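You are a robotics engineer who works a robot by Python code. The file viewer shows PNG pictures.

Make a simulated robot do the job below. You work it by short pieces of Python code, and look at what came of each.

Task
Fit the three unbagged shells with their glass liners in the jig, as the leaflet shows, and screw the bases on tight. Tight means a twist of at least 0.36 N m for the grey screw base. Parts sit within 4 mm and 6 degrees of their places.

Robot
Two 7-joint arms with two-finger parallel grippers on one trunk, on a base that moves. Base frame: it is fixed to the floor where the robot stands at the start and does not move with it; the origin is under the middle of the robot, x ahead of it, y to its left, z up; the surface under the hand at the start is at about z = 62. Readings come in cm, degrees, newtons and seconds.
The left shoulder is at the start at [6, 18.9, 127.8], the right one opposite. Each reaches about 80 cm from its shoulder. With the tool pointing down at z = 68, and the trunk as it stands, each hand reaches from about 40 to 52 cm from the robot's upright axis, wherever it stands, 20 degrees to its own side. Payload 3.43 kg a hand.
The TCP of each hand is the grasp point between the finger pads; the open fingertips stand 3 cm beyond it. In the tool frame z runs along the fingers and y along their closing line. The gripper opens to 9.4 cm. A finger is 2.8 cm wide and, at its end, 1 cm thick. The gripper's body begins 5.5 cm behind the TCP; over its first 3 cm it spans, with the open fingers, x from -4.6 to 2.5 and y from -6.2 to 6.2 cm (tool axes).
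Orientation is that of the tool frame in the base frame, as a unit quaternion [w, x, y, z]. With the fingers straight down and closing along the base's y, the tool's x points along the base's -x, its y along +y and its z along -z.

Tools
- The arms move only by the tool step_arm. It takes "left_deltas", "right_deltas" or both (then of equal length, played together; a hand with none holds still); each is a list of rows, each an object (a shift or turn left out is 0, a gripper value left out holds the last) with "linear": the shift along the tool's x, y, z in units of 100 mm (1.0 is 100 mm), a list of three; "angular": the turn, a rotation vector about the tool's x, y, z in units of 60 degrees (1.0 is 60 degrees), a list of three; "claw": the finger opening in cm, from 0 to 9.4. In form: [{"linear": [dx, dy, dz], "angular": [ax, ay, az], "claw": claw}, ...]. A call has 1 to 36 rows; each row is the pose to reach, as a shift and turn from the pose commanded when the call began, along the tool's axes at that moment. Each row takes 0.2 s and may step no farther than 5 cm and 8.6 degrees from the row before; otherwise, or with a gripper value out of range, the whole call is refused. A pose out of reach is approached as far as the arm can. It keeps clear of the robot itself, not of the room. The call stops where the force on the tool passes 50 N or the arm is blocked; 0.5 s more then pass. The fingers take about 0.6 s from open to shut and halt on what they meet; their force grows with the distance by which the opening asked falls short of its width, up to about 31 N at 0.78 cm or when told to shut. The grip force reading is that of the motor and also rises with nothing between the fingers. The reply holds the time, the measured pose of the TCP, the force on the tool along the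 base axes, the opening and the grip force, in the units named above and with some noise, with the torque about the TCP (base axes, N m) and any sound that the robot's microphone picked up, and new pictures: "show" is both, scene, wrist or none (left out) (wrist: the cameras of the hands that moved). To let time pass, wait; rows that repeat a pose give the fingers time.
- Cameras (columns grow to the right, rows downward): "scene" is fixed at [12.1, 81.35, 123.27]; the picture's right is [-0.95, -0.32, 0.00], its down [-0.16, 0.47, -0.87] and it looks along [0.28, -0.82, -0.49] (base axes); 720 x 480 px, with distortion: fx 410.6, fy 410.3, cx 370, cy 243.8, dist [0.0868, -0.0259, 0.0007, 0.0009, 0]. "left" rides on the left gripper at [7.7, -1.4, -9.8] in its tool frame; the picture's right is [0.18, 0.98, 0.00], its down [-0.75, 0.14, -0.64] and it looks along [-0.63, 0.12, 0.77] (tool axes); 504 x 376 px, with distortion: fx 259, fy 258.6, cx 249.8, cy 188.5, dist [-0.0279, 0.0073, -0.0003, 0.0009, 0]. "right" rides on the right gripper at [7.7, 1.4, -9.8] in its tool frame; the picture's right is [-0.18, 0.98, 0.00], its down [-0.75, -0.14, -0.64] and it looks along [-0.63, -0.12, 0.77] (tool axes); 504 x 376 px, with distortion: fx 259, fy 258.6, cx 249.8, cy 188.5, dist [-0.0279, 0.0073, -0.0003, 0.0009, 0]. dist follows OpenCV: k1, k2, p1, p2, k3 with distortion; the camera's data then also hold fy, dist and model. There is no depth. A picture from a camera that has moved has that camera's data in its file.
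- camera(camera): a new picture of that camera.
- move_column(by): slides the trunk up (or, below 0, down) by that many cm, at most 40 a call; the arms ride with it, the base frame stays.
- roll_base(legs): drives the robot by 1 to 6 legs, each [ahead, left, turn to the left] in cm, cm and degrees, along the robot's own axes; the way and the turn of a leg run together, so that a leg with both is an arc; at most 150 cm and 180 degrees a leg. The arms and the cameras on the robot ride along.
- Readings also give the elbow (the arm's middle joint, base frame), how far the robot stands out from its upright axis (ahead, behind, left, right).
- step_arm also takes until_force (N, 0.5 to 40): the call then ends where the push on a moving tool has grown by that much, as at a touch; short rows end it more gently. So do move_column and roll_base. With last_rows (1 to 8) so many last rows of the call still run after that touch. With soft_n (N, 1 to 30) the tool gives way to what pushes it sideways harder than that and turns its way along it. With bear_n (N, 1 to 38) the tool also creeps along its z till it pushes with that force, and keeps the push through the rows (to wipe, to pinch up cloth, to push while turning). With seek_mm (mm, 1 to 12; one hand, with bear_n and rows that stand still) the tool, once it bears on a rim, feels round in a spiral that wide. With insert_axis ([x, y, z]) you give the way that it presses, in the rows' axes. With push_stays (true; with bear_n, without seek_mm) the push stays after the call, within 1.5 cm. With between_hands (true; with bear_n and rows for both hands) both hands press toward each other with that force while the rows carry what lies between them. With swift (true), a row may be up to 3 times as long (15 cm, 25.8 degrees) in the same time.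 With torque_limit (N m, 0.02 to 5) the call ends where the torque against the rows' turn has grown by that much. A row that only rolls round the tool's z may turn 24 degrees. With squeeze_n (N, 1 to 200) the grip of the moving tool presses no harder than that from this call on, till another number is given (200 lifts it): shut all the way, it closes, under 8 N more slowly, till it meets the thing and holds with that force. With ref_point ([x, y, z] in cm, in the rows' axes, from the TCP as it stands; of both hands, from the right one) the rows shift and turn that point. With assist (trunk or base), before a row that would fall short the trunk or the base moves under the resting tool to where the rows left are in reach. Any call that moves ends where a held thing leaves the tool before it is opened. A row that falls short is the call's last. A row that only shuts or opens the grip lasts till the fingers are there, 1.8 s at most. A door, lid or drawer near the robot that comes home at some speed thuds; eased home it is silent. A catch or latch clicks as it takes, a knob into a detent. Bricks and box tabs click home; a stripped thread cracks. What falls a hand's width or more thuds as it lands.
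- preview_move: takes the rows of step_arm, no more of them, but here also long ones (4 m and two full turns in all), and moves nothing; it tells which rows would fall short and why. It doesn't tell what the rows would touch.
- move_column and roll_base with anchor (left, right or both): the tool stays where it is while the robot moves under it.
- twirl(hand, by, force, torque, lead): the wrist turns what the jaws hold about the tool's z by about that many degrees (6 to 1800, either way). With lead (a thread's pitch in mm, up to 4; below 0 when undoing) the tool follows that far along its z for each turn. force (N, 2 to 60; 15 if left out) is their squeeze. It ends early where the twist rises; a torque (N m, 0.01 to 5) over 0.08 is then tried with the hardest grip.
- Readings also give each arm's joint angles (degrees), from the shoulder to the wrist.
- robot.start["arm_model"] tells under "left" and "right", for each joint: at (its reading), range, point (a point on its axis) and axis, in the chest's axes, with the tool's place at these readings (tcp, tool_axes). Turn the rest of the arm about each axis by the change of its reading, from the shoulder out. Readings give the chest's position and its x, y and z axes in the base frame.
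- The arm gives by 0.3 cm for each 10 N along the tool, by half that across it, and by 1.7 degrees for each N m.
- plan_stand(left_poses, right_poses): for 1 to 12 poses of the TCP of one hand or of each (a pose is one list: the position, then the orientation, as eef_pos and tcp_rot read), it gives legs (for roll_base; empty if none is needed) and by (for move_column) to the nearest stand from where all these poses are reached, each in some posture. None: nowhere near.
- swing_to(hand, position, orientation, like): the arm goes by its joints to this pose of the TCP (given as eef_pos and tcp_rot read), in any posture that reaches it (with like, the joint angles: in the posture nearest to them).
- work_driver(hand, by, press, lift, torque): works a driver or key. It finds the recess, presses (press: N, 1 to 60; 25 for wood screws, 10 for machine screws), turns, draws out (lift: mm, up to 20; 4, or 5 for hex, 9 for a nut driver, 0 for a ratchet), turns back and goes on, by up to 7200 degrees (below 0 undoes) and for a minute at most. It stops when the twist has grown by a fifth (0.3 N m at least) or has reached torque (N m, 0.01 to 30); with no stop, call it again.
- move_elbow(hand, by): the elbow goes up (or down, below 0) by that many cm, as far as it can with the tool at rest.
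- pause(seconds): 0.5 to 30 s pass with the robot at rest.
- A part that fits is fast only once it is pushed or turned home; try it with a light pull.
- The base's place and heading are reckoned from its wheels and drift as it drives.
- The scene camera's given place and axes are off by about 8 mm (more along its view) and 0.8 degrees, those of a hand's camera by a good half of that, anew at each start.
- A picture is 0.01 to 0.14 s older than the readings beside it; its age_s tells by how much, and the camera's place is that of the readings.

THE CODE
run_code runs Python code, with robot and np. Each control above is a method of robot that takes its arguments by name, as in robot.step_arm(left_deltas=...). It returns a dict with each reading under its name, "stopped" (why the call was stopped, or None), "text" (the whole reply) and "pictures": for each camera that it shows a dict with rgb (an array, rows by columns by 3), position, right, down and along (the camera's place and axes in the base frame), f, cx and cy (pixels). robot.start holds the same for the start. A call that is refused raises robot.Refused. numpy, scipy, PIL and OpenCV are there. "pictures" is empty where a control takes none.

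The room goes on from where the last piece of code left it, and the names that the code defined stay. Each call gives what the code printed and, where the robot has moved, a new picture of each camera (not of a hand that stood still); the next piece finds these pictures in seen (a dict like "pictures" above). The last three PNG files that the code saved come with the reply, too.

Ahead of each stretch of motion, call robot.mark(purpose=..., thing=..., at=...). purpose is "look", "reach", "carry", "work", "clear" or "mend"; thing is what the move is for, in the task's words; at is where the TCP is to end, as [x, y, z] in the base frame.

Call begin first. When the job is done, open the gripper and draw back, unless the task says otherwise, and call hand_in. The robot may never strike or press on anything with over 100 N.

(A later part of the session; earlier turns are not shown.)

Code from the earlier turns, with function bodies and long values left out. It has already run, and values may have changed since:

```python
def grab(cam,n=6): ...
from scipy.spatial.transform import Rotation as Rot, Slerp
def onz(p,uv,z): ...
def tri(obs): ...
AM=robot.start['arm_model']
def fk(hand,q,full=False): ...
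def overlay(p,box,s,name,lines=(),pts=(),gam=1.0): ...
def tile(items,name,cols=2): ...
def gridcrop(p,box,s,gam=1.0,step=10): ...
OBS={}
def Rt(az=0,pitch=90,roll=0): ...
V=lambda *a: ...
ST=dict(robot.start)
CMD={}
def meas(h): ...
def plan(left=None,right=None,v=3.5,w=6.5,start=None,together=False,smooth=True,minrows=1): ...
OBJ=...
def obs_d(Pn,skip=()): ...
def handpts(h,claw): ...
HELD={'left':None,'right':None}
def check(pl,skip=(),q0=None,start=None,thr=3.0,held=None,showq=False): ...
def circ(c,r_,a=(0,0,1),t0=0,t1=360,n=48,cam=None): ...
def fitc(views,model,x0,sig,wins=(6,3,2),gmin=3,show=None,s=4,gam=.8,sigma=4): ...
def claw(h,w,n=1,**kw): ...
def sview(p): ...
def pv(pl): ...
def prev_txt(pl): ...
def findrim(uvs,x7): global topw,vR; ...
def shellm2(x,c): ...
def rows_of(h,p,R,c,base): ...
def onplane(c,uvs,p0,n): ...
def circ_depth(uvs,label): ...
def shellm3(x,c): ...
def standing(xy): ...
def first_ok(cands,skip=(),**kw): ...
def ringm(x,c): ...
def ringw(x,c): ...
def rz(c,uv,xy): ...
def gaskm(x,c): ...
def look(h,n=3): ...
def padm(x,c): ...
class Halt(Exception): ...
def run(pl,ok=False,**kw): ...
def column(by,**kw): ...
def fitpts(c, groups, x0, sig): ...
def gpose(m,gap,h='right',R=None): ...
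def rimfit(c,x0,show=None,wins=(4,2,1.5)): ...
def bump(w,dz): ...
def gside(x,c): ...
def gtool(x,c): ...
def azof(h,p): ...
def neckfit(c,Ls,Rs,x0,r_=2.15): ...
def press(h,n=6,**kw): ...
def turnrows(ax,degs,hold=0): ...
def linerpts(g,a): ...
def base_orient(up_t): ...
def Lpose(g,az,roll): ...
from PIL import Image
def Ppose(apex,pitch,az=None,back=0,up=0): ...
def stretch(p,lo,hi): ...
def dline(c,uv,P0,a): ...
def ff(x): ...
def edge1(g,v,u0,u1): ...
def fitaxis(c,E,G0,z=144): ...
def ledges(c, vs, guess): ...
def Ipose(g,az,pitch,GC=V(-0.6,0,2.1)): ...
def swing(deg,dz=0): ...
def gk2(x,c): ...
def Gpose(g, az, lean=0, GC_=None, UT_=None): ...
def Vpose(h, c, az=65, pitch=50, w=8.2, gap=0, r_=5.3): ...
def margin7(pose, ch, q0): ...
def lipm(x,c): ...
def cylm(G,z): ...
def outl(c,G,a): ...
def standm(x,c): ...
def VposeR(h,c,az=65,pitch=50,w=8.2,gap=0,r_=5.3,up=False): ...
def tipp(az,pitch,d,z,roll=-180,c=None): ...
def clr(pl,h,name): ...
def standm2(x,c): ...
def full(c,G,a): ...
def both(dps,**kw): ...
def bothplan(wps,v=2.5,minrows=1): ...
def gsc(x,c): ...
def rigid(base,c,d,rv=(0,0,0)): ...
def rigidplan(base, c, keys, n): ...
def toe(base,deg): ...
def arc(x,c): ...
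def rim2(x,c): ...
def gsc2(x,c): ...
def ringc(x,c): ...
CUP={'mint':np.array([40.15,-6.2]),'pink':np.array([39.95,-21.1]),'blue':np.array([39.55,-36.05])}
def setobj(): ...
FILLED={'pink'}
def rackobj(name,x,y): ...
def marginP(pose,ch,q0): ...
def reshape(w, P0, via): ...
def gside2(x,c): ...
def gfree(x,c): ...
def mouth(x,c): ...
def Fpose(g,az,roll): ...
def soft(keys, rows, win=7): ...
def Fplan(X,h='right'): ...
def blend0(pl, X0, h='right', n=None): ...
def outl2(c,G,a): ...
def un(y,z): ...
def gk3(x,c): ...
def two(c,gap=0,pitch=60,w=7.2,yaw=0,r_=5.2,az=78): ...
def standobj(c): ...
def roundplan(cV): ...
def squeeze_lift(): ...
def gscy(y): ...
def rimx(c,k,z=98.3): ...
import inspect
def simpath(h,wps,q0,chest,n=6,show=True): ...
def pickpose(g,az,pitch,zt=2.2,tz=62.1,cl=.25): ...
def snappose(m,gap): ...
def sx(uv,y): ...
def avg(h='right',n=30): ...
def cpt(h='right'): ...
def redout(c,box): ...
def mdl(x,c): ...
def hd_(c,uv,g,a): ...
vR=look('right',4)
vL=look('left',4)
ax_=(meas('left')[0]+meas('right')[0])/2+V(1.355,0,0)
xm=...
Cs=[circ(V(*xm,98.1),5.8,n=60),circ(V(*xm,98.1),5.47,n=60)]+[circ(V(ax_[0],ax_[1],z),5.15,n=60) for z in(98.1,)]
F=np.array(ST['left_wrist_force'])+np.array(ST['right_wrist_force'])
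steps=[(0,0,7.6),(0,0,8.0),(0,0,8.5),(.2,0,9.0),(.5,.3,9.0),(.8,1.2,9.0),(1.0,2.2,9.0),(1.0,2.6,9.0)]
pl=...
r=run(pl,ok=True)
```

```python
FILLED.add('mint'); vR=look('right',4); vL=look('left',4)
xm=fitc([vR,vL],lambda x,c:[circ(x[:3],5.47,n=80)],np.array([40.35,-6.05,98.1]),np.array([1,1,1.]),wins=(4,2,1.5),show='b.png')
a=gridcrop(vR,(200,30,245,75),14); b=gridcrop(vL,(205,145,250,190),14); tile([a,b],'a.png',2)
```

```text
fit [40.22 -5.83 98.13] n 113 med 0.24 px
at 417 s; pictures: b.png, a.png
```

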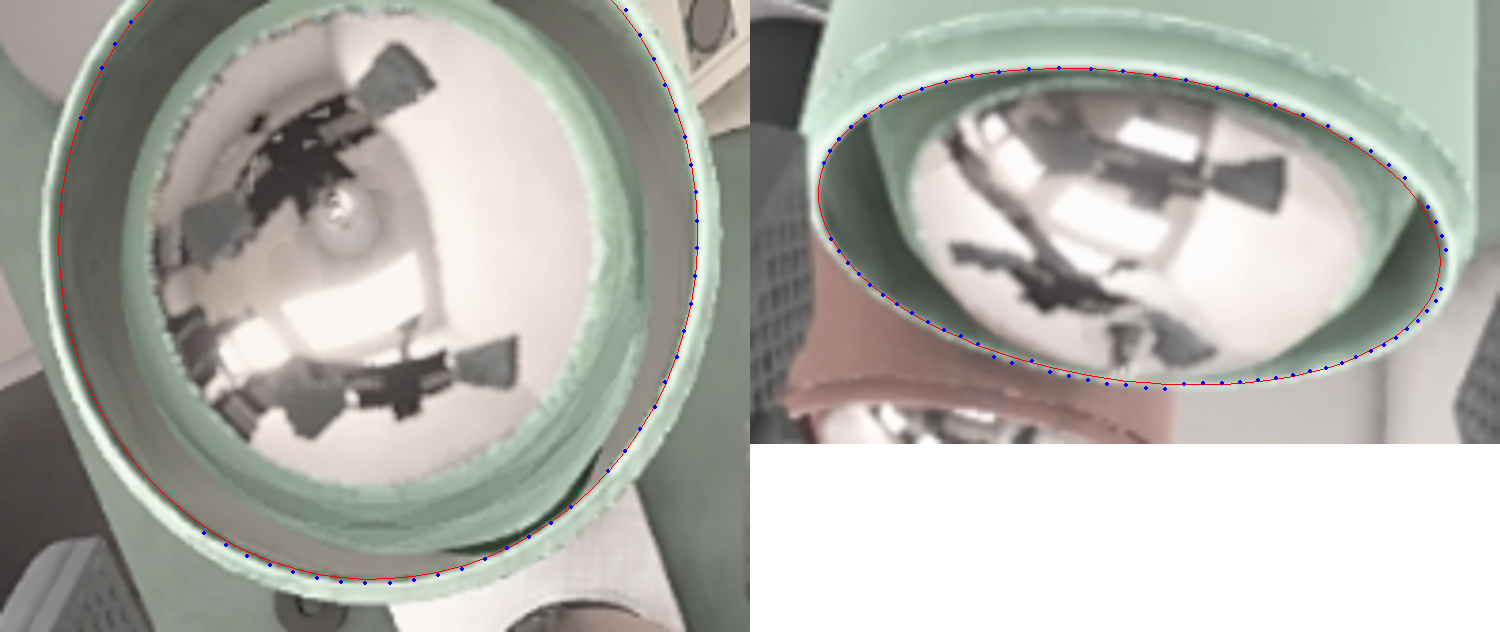

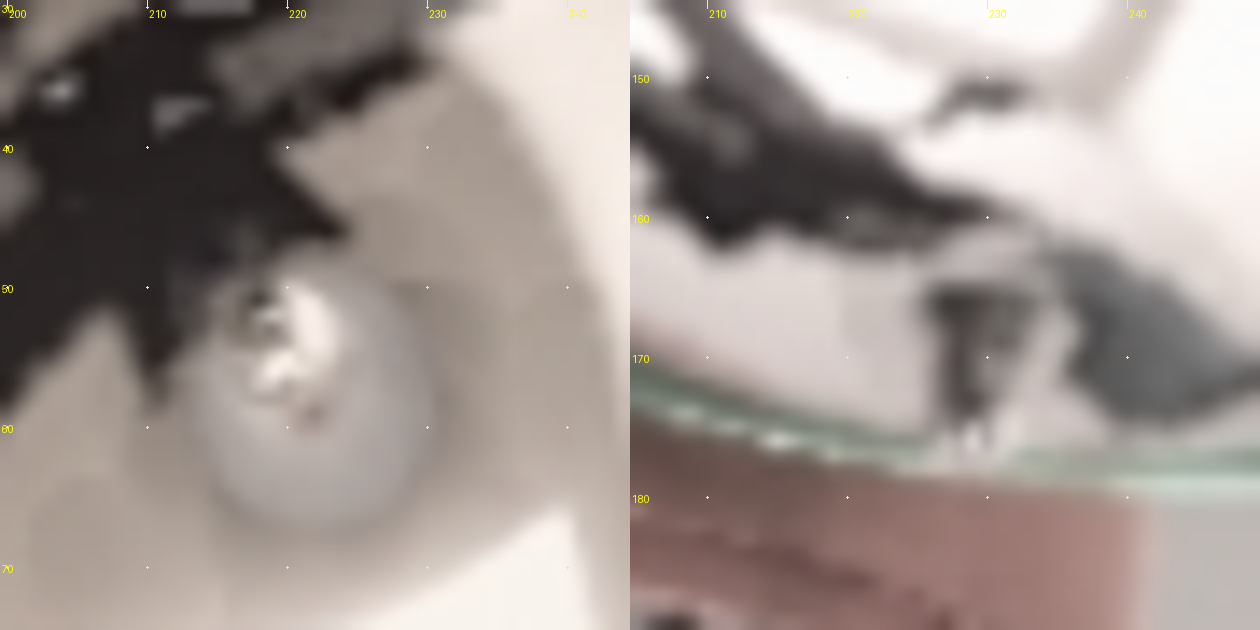

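```python
tp=tri([(vR,(219.6,53.2)),(vL,(229,176.3))]); print('mint pip tip',tp)
xr3=fitc([vR,vL],lambda x,c:[circ(x[:3],x[3],n=60),circ(x[:3],x[4],cam=c,t0=-80,t1=80,n=30)],np.r_[onz(vR,(444,47),63.4),5.45,4.25],np.array([1.5,1.5,.1,.3,.3]),wins=(5,2,1.5),show='b.png')
p_=grab('scene',10); cS=sview(p_)
Image.fromarray(cS['rgb']).crop((70,175,330,410)).resize((1560,1410),Image.LANCZOS).save('a.png')
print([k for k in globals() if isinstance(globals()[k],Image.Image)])
```

```text
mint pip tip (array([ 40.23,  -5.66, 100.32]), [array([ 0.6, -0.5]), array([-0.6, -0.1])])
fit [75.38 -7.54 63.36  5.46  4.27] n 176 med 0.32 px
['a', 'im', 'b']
at 417 s; pictures: b.png, a.png
```

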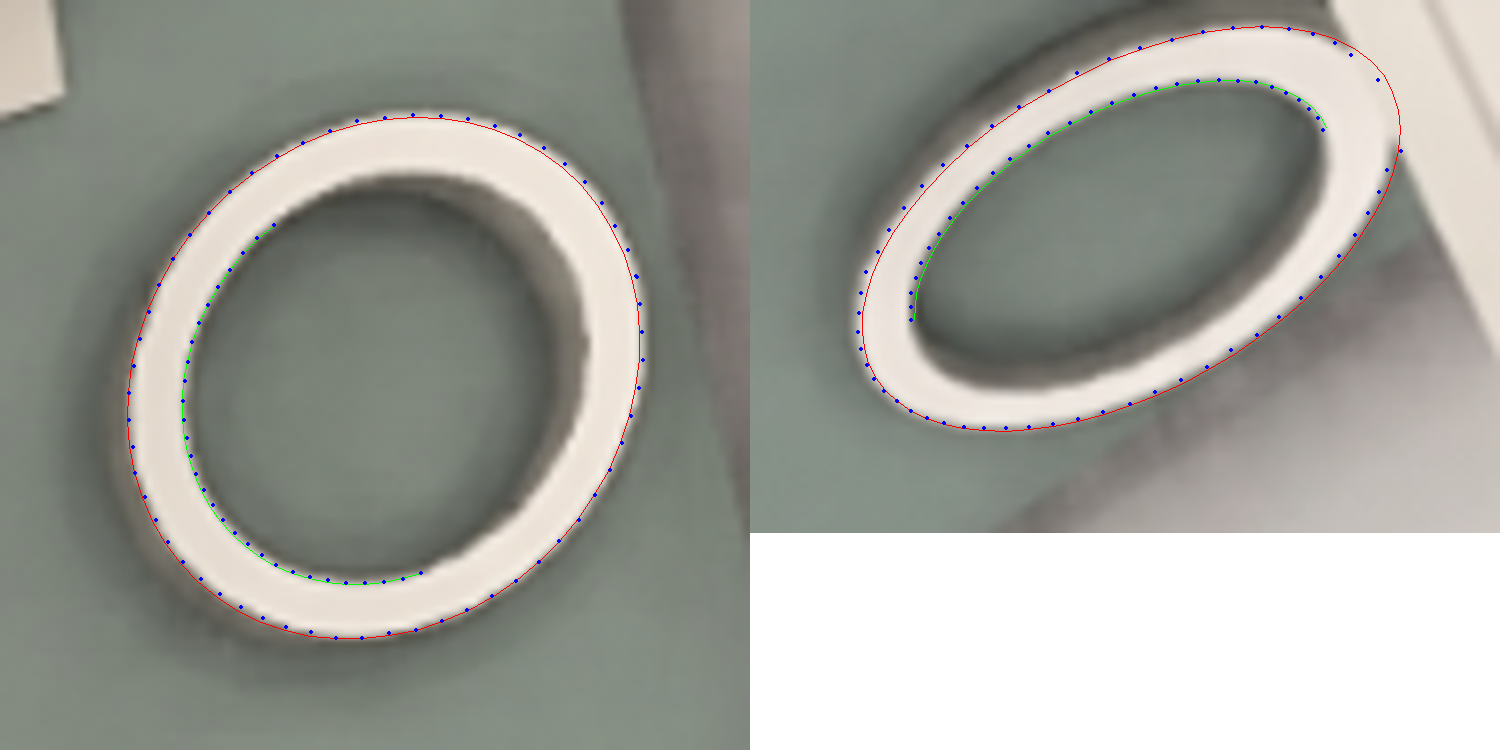

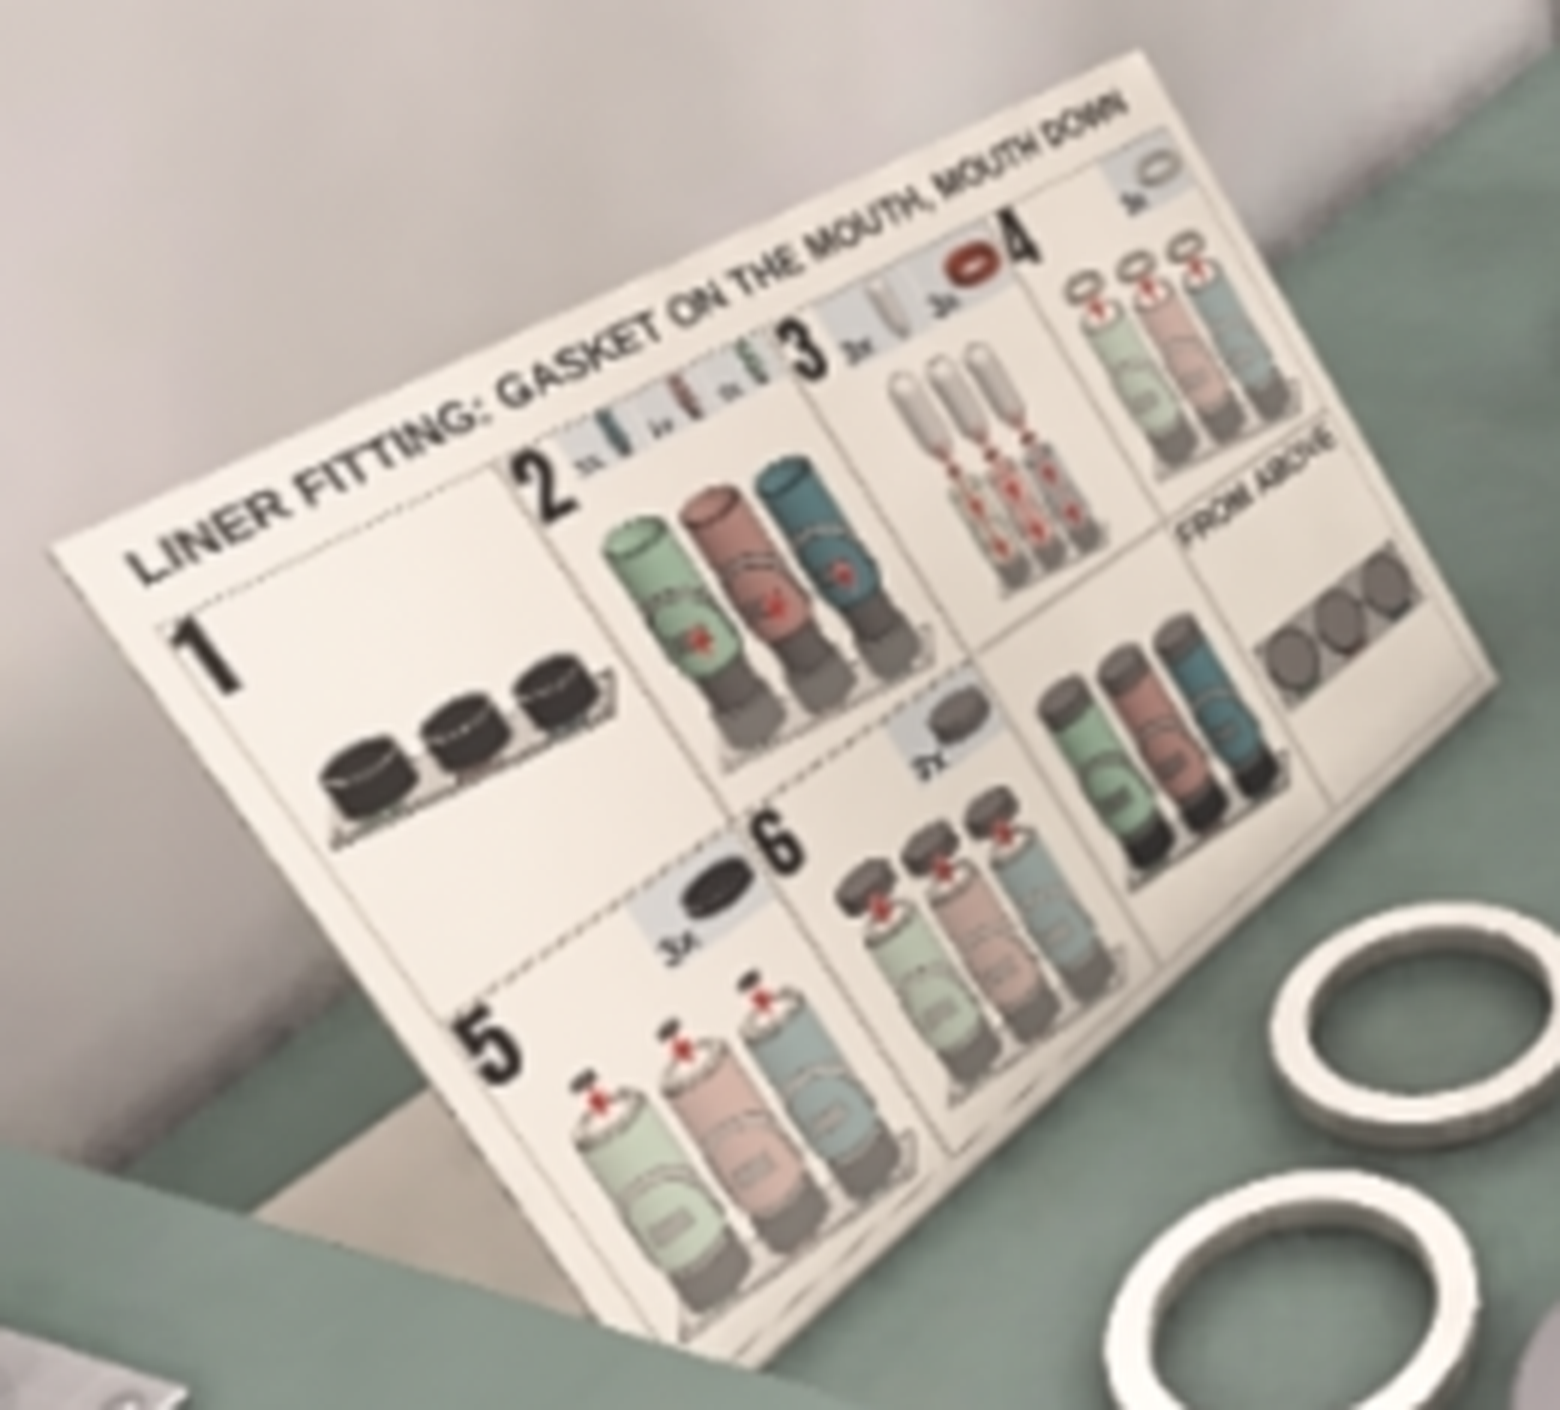

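```python
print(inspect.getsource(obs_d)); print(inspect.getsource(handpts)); print(OBS); print(AM['left']['range'],AM['right']['range'])
CUP['mint']=np.array([40.22,-5.8]); CUP['pink']=np.array([39.97,-20.8]); CUP['blue']=np.array([39.6,-35.7]); setobj()
print('scene mint',rimx(cS,'mint',98.1))
for nm,uv in(('R1',(308,342)),('R2',(285,392))):
    x=fitc([cS],lambda x,c:[circ(V(x[0],x[1],63.35),5.45,n=60,cam=c,t0=90,t1=270),circ(V(x[0],x[1],63.35),4.27,cam=c,t0=-80,t1=80,n=30)],onz(cS,uv,63.35)[:2],np.array([2,2.]),wins=(4,2,1.5)); globals()['p'+nm]=x
for nm,uv in(('B1',(376,342)),('B2',(358,408))):
    x=fitc([cS],lambda x,c:[circ(V(x[0],x[1],65.1),6.0,n=60,cam=c,t0=100,t1=260),circ(V(x[0],x[1],62.),6.15,cam=c,t0=-60,t1=60,n=30)],onz(cS,uv,65.1)[:2],np.array([2,2.]),wins=(5,2,1.5),show='b.png'); globals()['p'+nm]=x
for nm,uv in(('bottom right',(319.5,288)),('bottom left',(195,402))): print(nm,onz(cS,uv,62.0))
q=np.array(ST['left_joint angles']); T,A,Pj,Ax=fk('left',q,True); print(np.linalg.norm(np.diff(np.vstack([Pj,T]),axis=0),axis=1), Pj.round(1))
Image.fromarray(vR['rgb']).crop((290,0,504,140)).resize((1070,700),Image.BICUBIC).save('a.png')
```

```text
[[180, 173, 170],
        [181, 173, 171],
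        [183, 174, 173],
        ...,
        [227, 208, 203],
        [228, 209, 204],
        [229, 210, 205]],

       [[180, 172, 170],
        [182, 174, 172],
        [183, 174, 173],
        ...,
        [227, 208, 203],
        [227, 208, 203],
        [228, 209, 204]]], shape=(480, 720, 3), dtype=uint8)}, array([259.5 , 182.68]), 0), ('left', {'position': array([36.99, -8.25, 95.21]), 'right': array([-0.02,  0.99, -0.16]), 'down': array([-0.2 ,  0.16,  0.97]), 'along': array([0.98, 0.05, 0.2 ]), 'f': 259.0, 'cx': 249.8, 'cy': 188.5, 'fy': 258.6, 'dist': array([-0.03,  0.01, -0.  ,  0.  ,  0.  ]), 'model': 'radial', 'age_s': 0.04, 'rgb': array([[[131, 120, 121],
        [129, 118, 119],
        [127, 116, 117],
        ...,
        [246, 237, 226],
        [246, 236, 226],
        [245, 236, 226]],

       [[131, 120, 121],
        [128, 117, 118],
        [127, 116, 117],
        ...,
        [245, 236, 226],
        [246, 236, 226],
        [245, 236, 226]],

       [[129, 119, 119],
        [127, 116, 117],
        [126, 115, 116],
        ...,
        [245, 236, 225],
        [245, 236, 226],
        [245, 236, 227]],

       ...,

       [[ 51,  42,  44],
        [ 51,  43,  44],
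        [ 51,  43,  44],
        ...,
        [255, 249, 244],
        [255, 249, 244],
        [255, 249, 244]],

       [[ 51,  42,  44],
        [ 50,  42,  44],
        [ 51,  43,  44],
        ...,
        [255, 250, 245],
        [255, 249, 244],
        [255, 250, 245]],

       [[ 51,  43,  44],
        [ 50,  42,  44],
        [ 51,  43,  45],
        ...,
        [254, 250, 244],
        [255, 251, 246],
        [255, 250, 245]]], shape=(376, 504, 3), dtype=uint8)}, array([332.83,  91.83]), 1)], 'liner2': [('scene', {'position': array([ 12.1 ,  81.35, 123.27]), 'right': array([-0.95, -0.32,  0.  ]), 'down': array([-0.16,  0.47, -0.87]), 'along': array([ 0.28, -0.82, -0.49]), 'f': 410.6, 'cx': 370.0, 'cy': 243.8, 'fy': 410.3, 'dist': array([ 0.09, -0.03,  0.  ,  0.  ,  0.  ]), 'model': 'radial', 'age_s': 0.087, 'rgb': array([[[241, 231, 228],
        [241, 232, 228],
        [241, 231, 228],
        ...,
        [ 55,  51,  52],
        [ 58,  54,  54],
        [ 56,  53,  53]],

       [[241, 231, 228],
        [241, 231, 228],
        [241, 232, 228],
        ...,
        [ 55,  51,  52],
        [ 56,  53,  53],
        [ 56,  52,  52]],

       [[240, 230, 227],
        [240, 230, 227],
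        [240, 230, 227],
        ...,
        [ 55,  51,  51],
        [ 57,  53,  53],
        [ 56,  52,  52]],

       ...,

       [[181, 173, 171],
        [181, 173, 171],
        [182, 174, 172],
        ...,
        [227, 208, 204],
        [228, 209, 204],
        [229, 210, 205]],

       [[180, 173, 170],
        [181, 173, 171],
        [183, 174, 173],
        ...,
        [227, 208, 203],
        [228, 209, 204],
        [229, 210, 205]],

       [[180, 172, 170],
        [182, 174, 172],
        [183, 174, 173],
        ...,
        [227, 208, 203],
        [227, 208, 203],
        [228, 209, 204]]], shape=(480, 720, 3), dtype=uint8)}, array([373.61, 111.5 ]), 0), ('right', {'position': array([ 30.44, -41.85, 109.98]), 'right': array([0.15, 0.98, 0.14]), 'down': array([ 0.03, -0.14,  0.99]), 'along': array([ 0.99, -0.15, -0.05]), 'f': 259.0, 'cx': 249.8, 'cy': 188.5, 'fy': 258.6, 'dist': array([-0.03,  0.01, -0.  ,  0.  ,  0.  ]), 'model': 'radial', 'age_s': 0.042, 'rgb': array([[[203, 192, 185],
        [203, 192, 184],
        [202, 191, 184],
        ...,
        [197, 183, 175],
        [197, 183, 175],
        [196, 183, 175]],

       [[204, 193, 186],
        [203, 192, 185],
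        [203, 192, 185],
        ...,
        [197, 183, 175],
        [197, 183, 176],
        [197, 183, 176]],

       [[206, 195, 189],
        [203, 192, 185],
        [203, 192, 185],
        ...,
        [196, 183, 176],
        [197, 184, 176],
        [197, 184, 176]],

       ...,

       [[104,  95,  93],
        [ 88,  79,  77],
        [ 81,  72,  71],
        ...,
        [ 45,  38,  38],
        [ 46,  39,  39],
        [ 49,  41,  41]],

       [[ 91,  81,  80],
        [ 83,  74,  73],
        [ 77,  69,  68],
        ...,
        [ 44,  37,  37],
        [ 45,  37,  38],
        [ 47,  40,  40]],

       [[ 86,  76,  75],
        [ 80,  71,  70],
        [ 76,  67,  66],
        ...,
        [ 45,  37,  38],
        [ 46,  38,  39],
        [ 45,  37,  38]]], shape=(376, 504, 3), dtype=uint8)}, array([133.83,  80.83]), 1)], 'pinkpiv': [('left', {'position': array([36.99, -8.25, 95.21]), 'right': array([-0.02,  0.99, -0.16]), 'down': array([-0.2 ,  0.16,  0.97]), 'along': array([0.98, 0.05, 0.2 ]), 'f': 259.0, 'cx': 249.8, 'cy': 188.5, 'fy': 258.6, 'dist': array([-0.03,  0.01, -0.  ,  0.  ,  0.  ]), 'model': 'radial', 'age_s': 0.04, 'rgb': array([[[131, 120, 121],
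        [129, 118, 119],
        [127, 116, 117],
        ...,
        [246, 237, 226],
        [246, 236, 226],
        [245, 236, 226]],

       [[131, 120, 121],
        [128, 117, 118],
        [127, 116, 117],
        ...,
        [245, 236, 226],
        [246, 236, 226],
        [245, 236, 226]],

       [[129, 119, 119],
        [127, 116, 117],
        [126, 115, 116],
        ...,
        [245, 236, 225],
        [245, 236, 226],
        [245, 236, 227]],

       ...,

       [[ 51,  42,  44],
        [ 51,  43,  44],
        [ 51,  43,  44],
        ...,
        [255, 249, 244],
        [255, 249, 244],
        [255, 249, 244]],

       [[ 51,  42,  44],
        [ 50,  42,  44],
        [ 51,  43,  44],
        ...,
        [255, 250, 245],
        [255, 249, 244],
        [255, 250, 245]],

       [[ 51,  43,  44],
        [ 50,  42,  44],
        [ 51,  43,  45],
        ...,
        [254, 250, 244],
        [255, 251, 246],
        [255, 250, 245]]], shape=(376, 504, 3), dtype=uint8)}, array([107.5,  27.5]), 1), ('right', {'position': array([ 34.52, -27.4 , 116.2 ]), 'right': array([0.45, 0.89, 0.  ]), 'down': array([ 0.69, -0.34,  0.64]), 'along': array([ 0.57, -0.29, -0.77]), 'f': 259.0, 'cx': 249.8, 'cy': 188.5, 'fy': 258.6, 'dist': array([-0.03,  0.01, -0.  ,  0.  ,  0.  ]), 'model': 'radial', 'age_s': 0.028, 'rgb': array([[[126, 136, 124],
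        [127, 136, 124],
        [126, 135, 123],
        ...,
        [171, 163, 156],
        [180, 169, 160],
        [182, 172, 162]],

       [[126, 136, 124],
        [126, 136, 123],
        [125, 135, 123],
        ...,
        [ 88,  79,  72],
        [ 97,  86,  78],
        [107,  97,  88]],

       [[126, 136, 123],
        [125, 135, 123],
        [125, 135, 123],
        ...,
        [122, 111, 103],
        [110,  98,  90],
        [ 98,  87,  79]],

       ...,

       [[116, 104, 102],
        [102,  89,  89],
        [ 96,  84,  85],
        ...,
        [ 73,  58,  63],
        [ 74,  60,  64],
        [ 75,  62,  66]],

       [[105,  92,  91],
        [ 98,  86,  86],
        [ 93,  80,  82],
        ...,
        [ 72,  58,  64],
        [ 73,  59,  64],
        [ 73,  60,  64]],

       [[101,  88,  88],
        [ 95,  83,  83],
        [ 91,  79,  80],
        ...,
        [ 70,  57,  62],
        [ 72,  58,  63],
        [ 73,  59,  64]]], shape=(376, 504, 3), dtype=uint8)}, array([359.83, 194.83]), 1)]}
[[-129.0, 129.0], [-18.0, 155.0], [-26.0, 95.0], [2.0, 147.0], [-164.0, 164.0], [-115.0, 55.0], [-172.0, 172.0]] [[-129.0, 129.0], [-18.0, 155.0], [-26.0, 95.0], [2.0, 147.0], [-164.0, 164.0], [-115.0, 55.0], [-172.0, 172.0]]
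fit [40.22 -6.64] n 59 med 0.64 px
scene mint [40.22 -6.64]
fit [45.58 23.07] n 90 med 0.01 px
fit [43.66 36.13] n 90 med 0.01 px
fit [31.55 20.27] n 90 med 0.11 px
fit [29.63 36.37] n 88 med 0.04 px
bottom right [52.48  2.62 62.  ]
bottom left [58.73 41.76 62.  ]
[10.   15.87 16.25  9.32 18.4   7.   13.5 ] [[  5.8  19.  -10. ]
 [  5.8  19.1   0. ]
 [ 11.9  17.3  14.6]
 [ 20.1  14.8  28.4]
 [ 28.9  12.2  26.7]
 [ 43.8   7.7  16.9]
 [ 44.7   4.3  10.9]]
at 417 s; pictures: b.png, a.png
```

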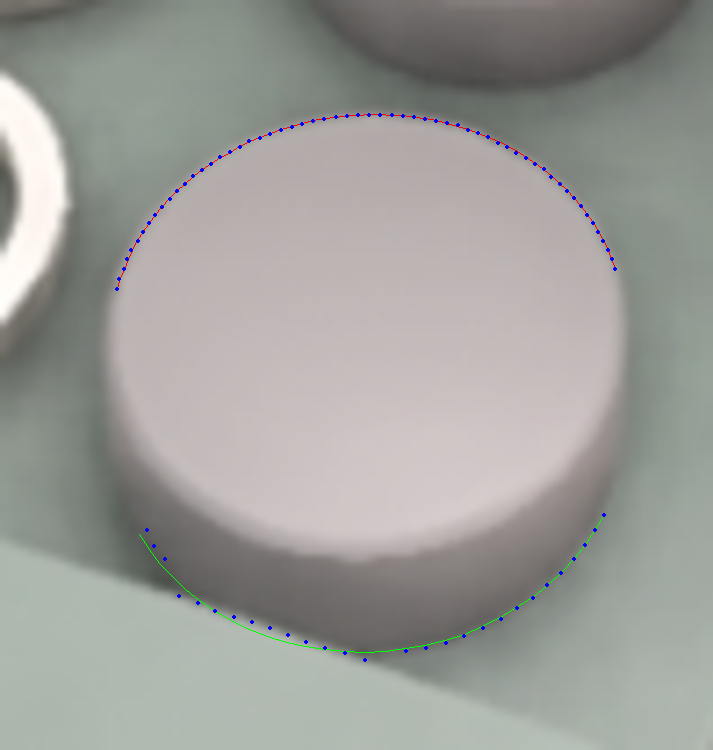

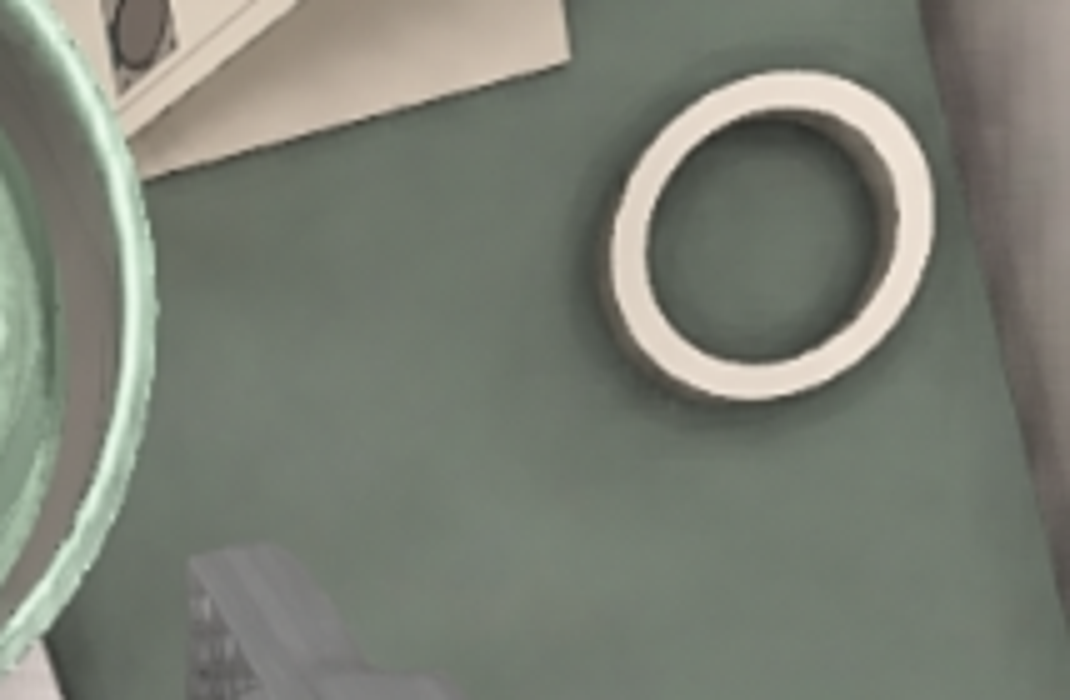

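```python
print('foot',onz(vR,(290+570/5,60/5),62.1),onz(vR,(290+140/5,182/5),62.1),'wall',onz(vR,(290+920/5,10/5),62.0),onz(vR,(290+1065/5,600/5),62.0))
print(pB1,pB2)
```

```text
foot [71.6   1.12 62.1 ] [56.11  3.46 62.1 ] wall [83.12 -2.2  62.  ] [ 82.8  -24.19  62.  ]
[31.55 20.27] [29.63 36.37]
at 417 s; pictures: none, as the robot has not moved
```

```python
OBJ['B1']=[(31.6,20.8,6.2,62,65.2)]; OBJ['B2']=[(29.7,36.9,6.2,62,65.2)]; OBJ['B3']=[(56.1,-30.2,6.2,62,65.2)]
def ringgrip(c,az,pitch,depth=.8,side=-1,roll=0,rw=4.86):
    # c: centre of the ring's top face; side: -1 pinches the wall on the hand's right, +1 on its left
    R=Rt(az,pitch,roll); u=V(np.cos(np.radians(az)),np.sin(np.radians(az)),0); l=V(-u[1],u[0],0)
    t=np.tan(np.radians(pitch)); off=(min(depth*t,2.8*np.sin(np.radians(pitch)))-depth/t)/2
    corner=np.array(c,float)+side*rw*l-u*off-V(0,0,depth)
    return (corner-R@V(1.4 if roll==0 else -1.4,0,3),R)
def go(left=None,right=None,v=4.,w=7.,skip=(),dry=False,showq=False,minrows=1,together=False,**kw):
    pl=plan(left=left,right=right,v=v,w=w,minrows=minrows,together=together); check(pl,skip=skip,showq=showq); t=prev_txt(pl); print(t)
    if dry: return pl
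    assert 'every row' in t
    return run(pl,**kw)
R1c=V(45.6,23.7,63.35); R2c=V(43.7,36.8,63.35)
for cz in(104.5,110):
    ch=V(-7.5,3.06,cz); print(cz)
    for az1,az2,pt in((-30,-60,62),(-35,-50,62)):
        w=[('pre',ringgrip(R1c+V(0,0,7),az1,pt)),('R1',ringgrip(R1c,az1,pt)),('mint',ringgrip(np.r_[CUP['mint'],100],az2,pt)),('R2',ringgrip(R2c,az1,pt)),('pink',ringgrip(np.r_[CUP['pink'],100],az2,pt))]
        simpath('left',w,ST['left_joint angles'],ch)
```

```text
104.5
  pre      [   4.   34.   49.   80.  116.   17. -148.] 0.0 0.0
  R1       [   4.   45.   56.   65.  122.   18. -155.] 0.0 0.0
  mint     [-33.  25.  -9. 108.  23.  32. -44.] 0.0 0.0
  R2       [  25.   52.   43.   72.  100.   23. -152.] 0.0 0.0
  pink     [-48.  42.  -9.  79.   8.  41. -17.] 0.0 0.0
  pre      [   6.   38.   43.   84.  111.   19. -149.] 0.0 0.0
  R1       [   6.   48.   50.   70.  117.   20. -156.] 0.0 0.0
  mint     [-36.  26.  -8. 107.  13.  29. -24.] 0.0 0.0
  R2       [  26.   49.   50.   64.   86.   24. -144.] 0.0 0.0
  pink     [-51.  44.  -9.  76.  -0.  41.   1.] 0.0 0.0
110
  pre      [   4.   43.   54.   69.  122.   18. -155.] 0.0 0.0
  R1       [   4.   56.   57.   53.  124.   18. -156.] 0.0 0.0
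  mint     [-33.  31.  -9. 113.  32.  23. -54.] 0.0 0.0
  R2       [  25.   63.   43.   63.  103.   23. -155.] 0.0 0.0
  pink     [-48.  46.  -9.  84.  10.  32. -19.] 0.0 0.0
  pre      [   6.   45.   49.   73.  117.   20. -156.] 0.0 0.0
  R1       [   6.   58.   53.   57.  118.   20. -157.] 0.0 0.0
  mint     [-36.  31.  -9. 112.  20.  19. -31.] 0.0 0.0
  R2       [  26.   60.   52.   52.   86.   24. -144.] 0.0 0.0
  pink     [-51.  47.  -9.  82.  -1.  32.   1.] 0.0 0.0
at 417 s; pictures: none, as the robot has not moved
```

```python
PR=65
pre=ringgrip(R1c+V(-1.5,0,6),-15,PR)
robot.mark(purpose='reach',thing='first white ring',at=ringgrip(R1c,-15,PR)[0].round(1).tolist())
def watch(k,gap=5,z=104.5): p,R=VposeR('right',np.r_[CUP[k],z],78,56,9.0,gap,5.2,up=True); return (p,R,8.7)
pL,RL=CMD['left']
go(left=[(pL+V(-1,7,-1),Rt(-68,61,0),7),(V(39,17,88),Rt(-38,63,0),5),(pre[0],pre[1],3.8)],right=[watch('mint',3,103.5)],showq=3,v=4.5)
vL=look('left',4)
def rngm(x,c): return [circ(x[:3],5.44,n=60),circ(x[:3],4.28,cam=c,t0=-80,t1=80,n=30)]
xr=fitc([vL],rngm,R1c,np.array([1.5,1.5,.15]),wins=(12,5,2),show='a.png')
```

```text
left 0 [ 39.   2. 103.] [-15.  23.  -4. 104.  36.  47. -82.] 0.0 0.0
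right 0 [ 39. -13. 104.] [  10.   25.   -9.  106. -145.  -61. -106.] 0.0 0.0
left 3 [38. 11. 99.] [ -4.  18.   0. 116.  41.  36. -86.] 0.0 0.0
right 3 [ 39. -13. 104.] [  11.   25.   -8.  105. -144.  -62. -107.] 0.0 0.0
left 6 [39. 17. 89.] [   1.   22.   16.  116.   75.   18. -111.] 0.0 0.0
right 6 [ 39. -13. 105.] [  12.   24.   -7.  104. -143.  -64. -108.] 0.0 0.0
left 9 [41. 19. 77.] [   0.   22.   53.   86.  117.   10. -137.] 0.0 0.0
right 9 [ 39. -14. 105.] [  14.   24.   -7.  104. -142.  -65. -110.] 0.0 0.0
left 11 [42. 19. 72.] [  -1.   27.   65.   68.  128.    7. -141.] 0.0 0.0
right 11 [ 39. -14. 105.] [  14.   24.   -6.  103. -142.  -66. -110.] 0.0 0.0
rows 12 ikerr {'left': [0.0, 0.0], 'right': [0.0, 0.0]} near {('left', 'hand', 'mintJ'): (2.8, 0), ('right', 'hand', 'mintJ'): (2.8, 0)}
every row is in reach
t 420.2 stopped None
  left [42.06 19.22 72.08] dcmd [-0.13  0.04  0.22] 0.1deg F [0.1, -0.1, 0.0] T [0.01, 0.01, 0.02] w 3.87 0.1 q [0, 25, 66, 69, 127, 8, -140]
  right [ 39.13 -14.   105.1 ] dcmd [ 0.02  0.02 -0.08] 0.2deg F [-0.3, 0.2, 0.2] T [0.04, 0.01, 0.0] w 8.72 0.0 q [13, 27, -13, 107, -142, -66, -110]
  > left joints allow a turn about the tool's z of: [130.0, -340.0]
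  > right joints allow a turn about the tool's z of: [280.0, -60.0]
  > stops so far: 1
fit [45.75 24.23 63.53] n 86 med 0.08 px
at 420 s; pictures: scene, right, left, a.png
```

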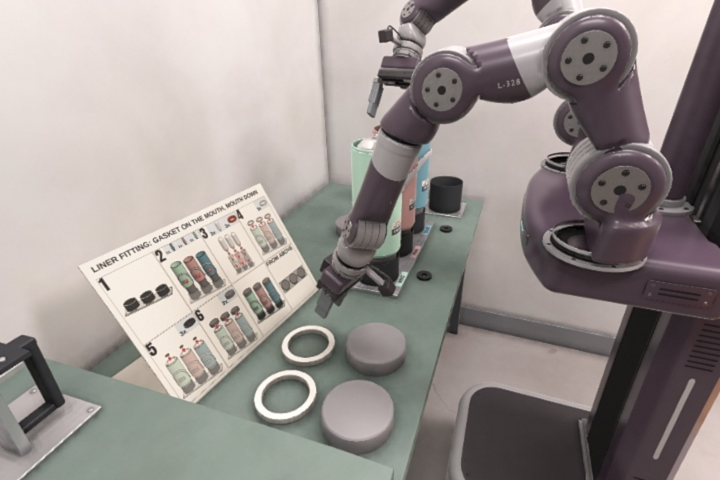

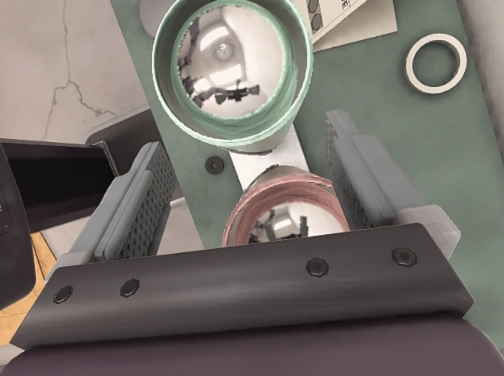

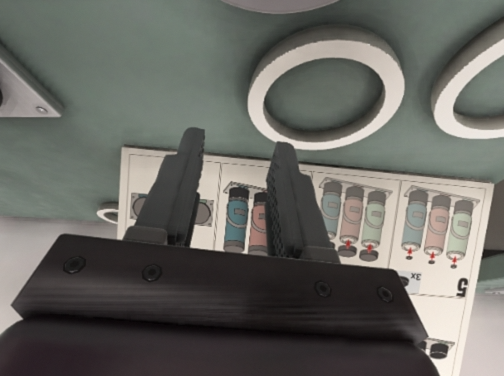

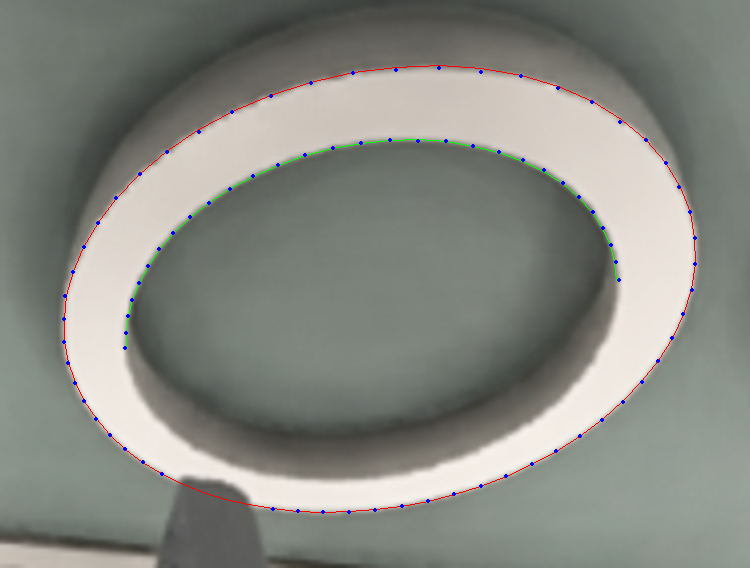

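```python
xh=fitc([vL],lambda x,c:[circ(xr-V(0,0,x[0]),5.44,cam=c,t0=-45,t1=45,n=24),circ(xr-V(0,0,x[1]),4.28,cam=c,t0=135,t1=225,n=24)],np.array([1.35,1.35]),np.array([.5,.5]),wins=(5,3,2))
R2c=fitc([vL],lambda x,c:[circ(V(x[0],x[1],xr[2]),5.44,n=60)],np.array([43.85,37.3]),np.array([1.5,1.5]),wins=(8,4,2)); R2c=np.r_[R2c,xr[2]]
R1c=xr.copy(); g=ringgrip(R1c,-15,PR,.85); print(g[0])
go(left=[(g[0]+V(-.3,0,2),g[1],3.4),(g[0],g[1],3.2)],v=2.5)
claw('left',0,1)
p,R=meas('left'); RC=R.T@(R1c-p); RU=R.T@V(0,0,1); print(RC,RU)
vL=look('left',4); xr=fitc([vL],rngm,R1c,np.array([.5,.5,.15]),wins=(6,3,2),show='a.png'); print(R.T@(xr-p))
```

```text
fit [1.34 1.52] n 48 med 0.52 px
fit [43.87 37.28] n 24 med 0.01 px
[43.8  19.72 65.99]
rows 5 ikerr {'left': [0.0, 0.0]} near {('left', 'hand', 'table'): (0.8, 4)}
every row is in reach
t 421.8 stopped None
  left [43.85 19.58 65.84] dcmd [ 0.05 -0.14 -0.15] 0.4deg F [0.7, 0.6, 0.8] T [0.0, 0.01, 0.03] w 3.21 0.0 q [0, 40, 66, 55, 125, 8, -139]
  right [ 39.14 -14.   105.09] dcmd [ 0.01  0.   -0.01] 0.2deg F [0.0, 0.2, -0.4] T [0.02, 0.01, 0.01] w 8.72 0.0 q [13, 27, -13, 107, -142, -66, -110]
  > left joints allow a turn about the tool's z of: [130.0, -350.0]
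  > stops so far: 1
t 422.4 stopped None
  left [43.87 19.63 65.89] dcmd [0.02 0.05 0.05] 0.4deg F [-0.3, 0.0, -0.3] T [-0.02, 0.03, 0.04] w 1.21 31.2 q [0, 39, 67, 54, 126, 8, -140]
  right [ 39.15 -14.   105.09] dcmd [ 0.02  0.   -0.01] 0.2deg F [-0.1, 0.2, 0.2] T [0.02, 0.01, -0.03] w 8.72 0.0 q [13, 27, -13, 107, -142, -66, -110]
  > left_mean force: [-0.23, -0.06, 0.34]
  > right_mean force: [-0.12, -0.27, -0.28]
  > left joints allow a turn about the tool's z of: [130.0, -350.0]
  > stops so far: 1
[0.44 4.92 2.42] [-0.42  0.   -0.91]
fit [45.97 23.98 63.68] n 45 med 0.21 px
[0.12 4.74 2.39]
at 422 s; pictures: scene, left, a.png
```

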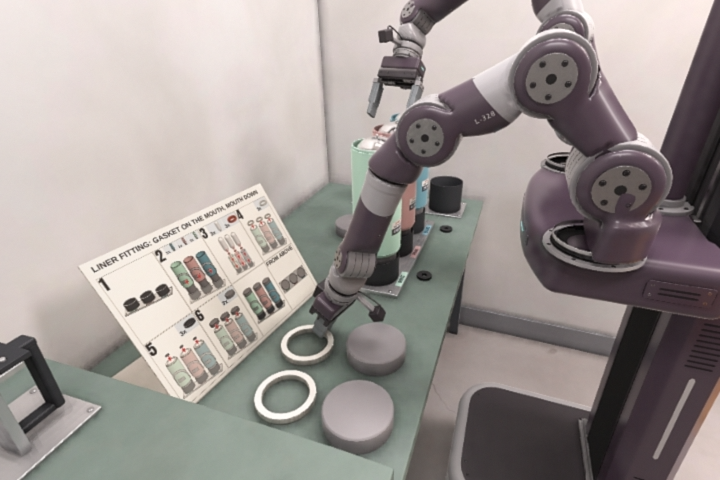

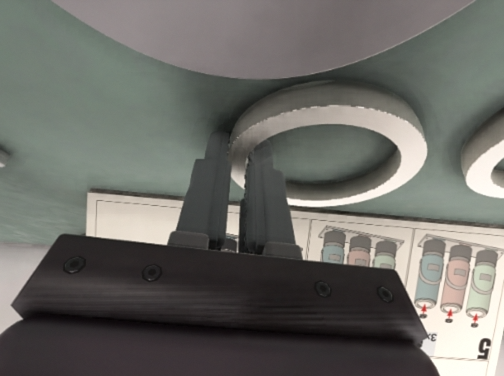

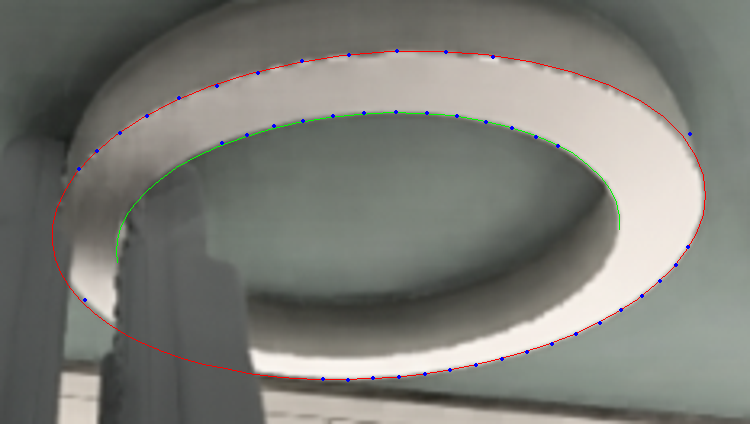

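```python
RC=V(.2,4.78,2.4)
def held(c,az,C_,U_,pitch,roll=0):
    R=Rt(az,pitch,roll); R=Rot.from_rotvec(np.cross(R@U_,V(0,0,1))).as_matrix()@R; return (np.array(c,float)-R@C_,R)
def ringpts(C_,U_,r_=4.86,rr=.8,h=.7):
    a=np.cross(U_,V(0,1,0)); a/=np.linalg.norm(a); b=np.cross(U_,a); t=np.linspace(0,2*np.pi,12,endpoint=False)
    return np.c_[C_-U_*h+r_*(np.outer(np.cos(t),a)+np.outer(np.sin(t),b)),np.full(12,rr)]
HELD['left']=ringpts(RC,RU)
hp_=lambda c,az: held(c,az,RC,RU,PR)
robot.mark(purpose='carry',thing='first white ring onto the mint liner',at=hp_(np.r_[CUP['mint'],100],-55)[0].round(1).tolist())
go(left=[hp_(R1c+V(-.5,-.3,4),-15),hp_(V(43,17,84),-28),hp_(V(41,9.5,101),-45),hp_(V(40.5,2,103.6),-52),hp_(np.r_[CUP['mint'],102.2],-55)],v=4.3,showq=4)
vL=look('left',4); vR=look('right',4); p,R=meas('left'); c0=p+R@RC
def rng5(x,c):
    a=V(x[3],x[4],1); a/=np.linalg.norm(a); return [circ(x[:3],5.44,a,n=60),circ(x[:3],4.28,a,cam=c,t0=-80,t1=80,n=30)]
xr=fitc([vR,vL],rng5,np.r_[c0,0,0],np.array([.5,.5,.5,.05,.05]),wins=(6,3,2),show='a.png'); print(c0)
```

```text
left 0 [44. 20. 67.] [  -0.   37.   66.   57.  125.    7. -139.] 0.0 0.0
left 4 [41. 15. 82.] [  -6.   24.   33.  103.  109.    8. -125.] 0.0 0.0
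left 8 [38.  9. 99.] [-13.  20.  -9. 124.  27.  24. -49.] 0.0 0.0
left 12 [ 36.  -3. 106.] [-29.  19.  -8. 108.  16.  40. -34.] 0.0 0.0
left 14 [ 36.  -8. 104.] [-35.  24.  -7. 102.  13.  38. -28.] 0.0 0.0
rows 15 ikerr {'left': [0.0, 0.0]} near {('left', 'hand', 'table'): (2.1, 0), ('left', 'held', 'B1'): (2.6, 0), ('left', 'held', 'table'): (1.5, 0), ('left', 'held', 'mintJ'): (1.0, 12), ('left', 'hand', 'mintJ'): (1.5, 14), ('Lhand', 'Rhand'): (1.0, 14), ('Lheld', 'Rhand'): (2.1, 14)}
every row is in reach
t 426.5 stopped None
  left [ 36.1   -7.93 104.33] dcmd [ 0.28 -0.06 -0.12] 0.4deg F [0.2, 0.1, 0.1] T [-0.05, 0.01, 0.02] w 1.2 30.8 q [-35, 28, -17, 108, 13, 38, -28]
  right [ 39.17 -13.97 105.09] dcmd [ 0.04  0.03 -0.01] 0.2deg F [-0.2, 0.4, -0.3] T [-0.01, 0.0, 0.02] w 8.72 0.2 q [13, 27, -13, 107, -142, -66, -110]
  > left joints allow a turn about the tool's z of: [140.0, -200.0]
  > stops so far: 1
fit [ 40.44  -5.76 102.23   0.    -0.02] n 107 med 0.56 px
[ 40.49  -5.83 102.09]
at 426 s; pictures: scene, left, a.png
```

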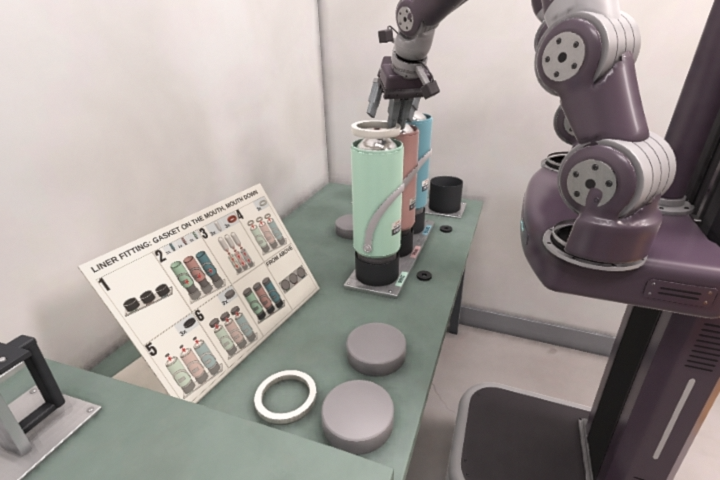

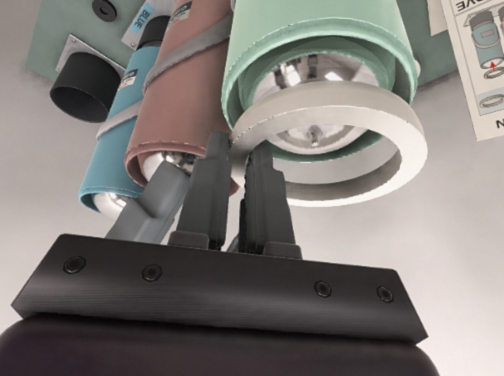

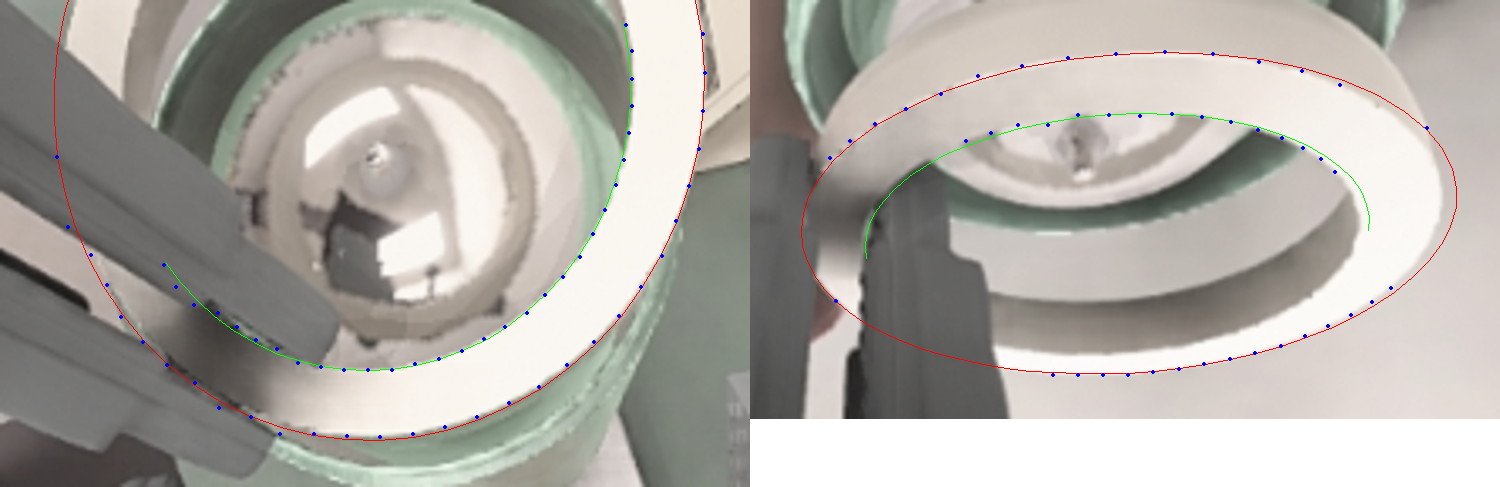

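```python
def relring(c,c0,k,show=None):
    xr=fitc([c],rngm,c0,np.array([.5,.5,.15]),wins=(8,4,2),show=show); return xr
xrR=relring(vR,c0,'mint'); xrL=relring(vL,c0,'mint')
xmR=fitc([vR],lambda x,c:[circ(V(x[0],x[1],98.1),5.47,n=120)],CUP['mint'].copy(),np.array([.5,.5]),wins=(3,2,1.5),show='a.png')
xmL=fitc([vL],lambda x,c:[circ(V(x[0],x[1],98.1),5.47,cam=c,t0=-70,t1=70,n=50),circ(V(x[0],x[1],98.1),5.8,cam=c,t0=130,t1=230,n=30)],CUP['mint'].copy(),np.array([.5,.5]),wins=(4,2,1.5),show='b.png')
print('right: rim-ring',xmR-xrR[:2],'left',xmL-xrL[:2])
```

```text
fit [ 40.48  -5.72 102.11] n 61 med 0.31 px
fit [ 40.45  -5.92 102.2 ] n 60 med 0.42 px
fit [40.21 -5.81] n 54 med 0.24 px
fit [40.2  -5.93] n 62 med 0.28 px
right: rim-ring [-0.27 -0.08] left [-0.25 -0.01]
at 426 s; pictures: a.png, b.png
```

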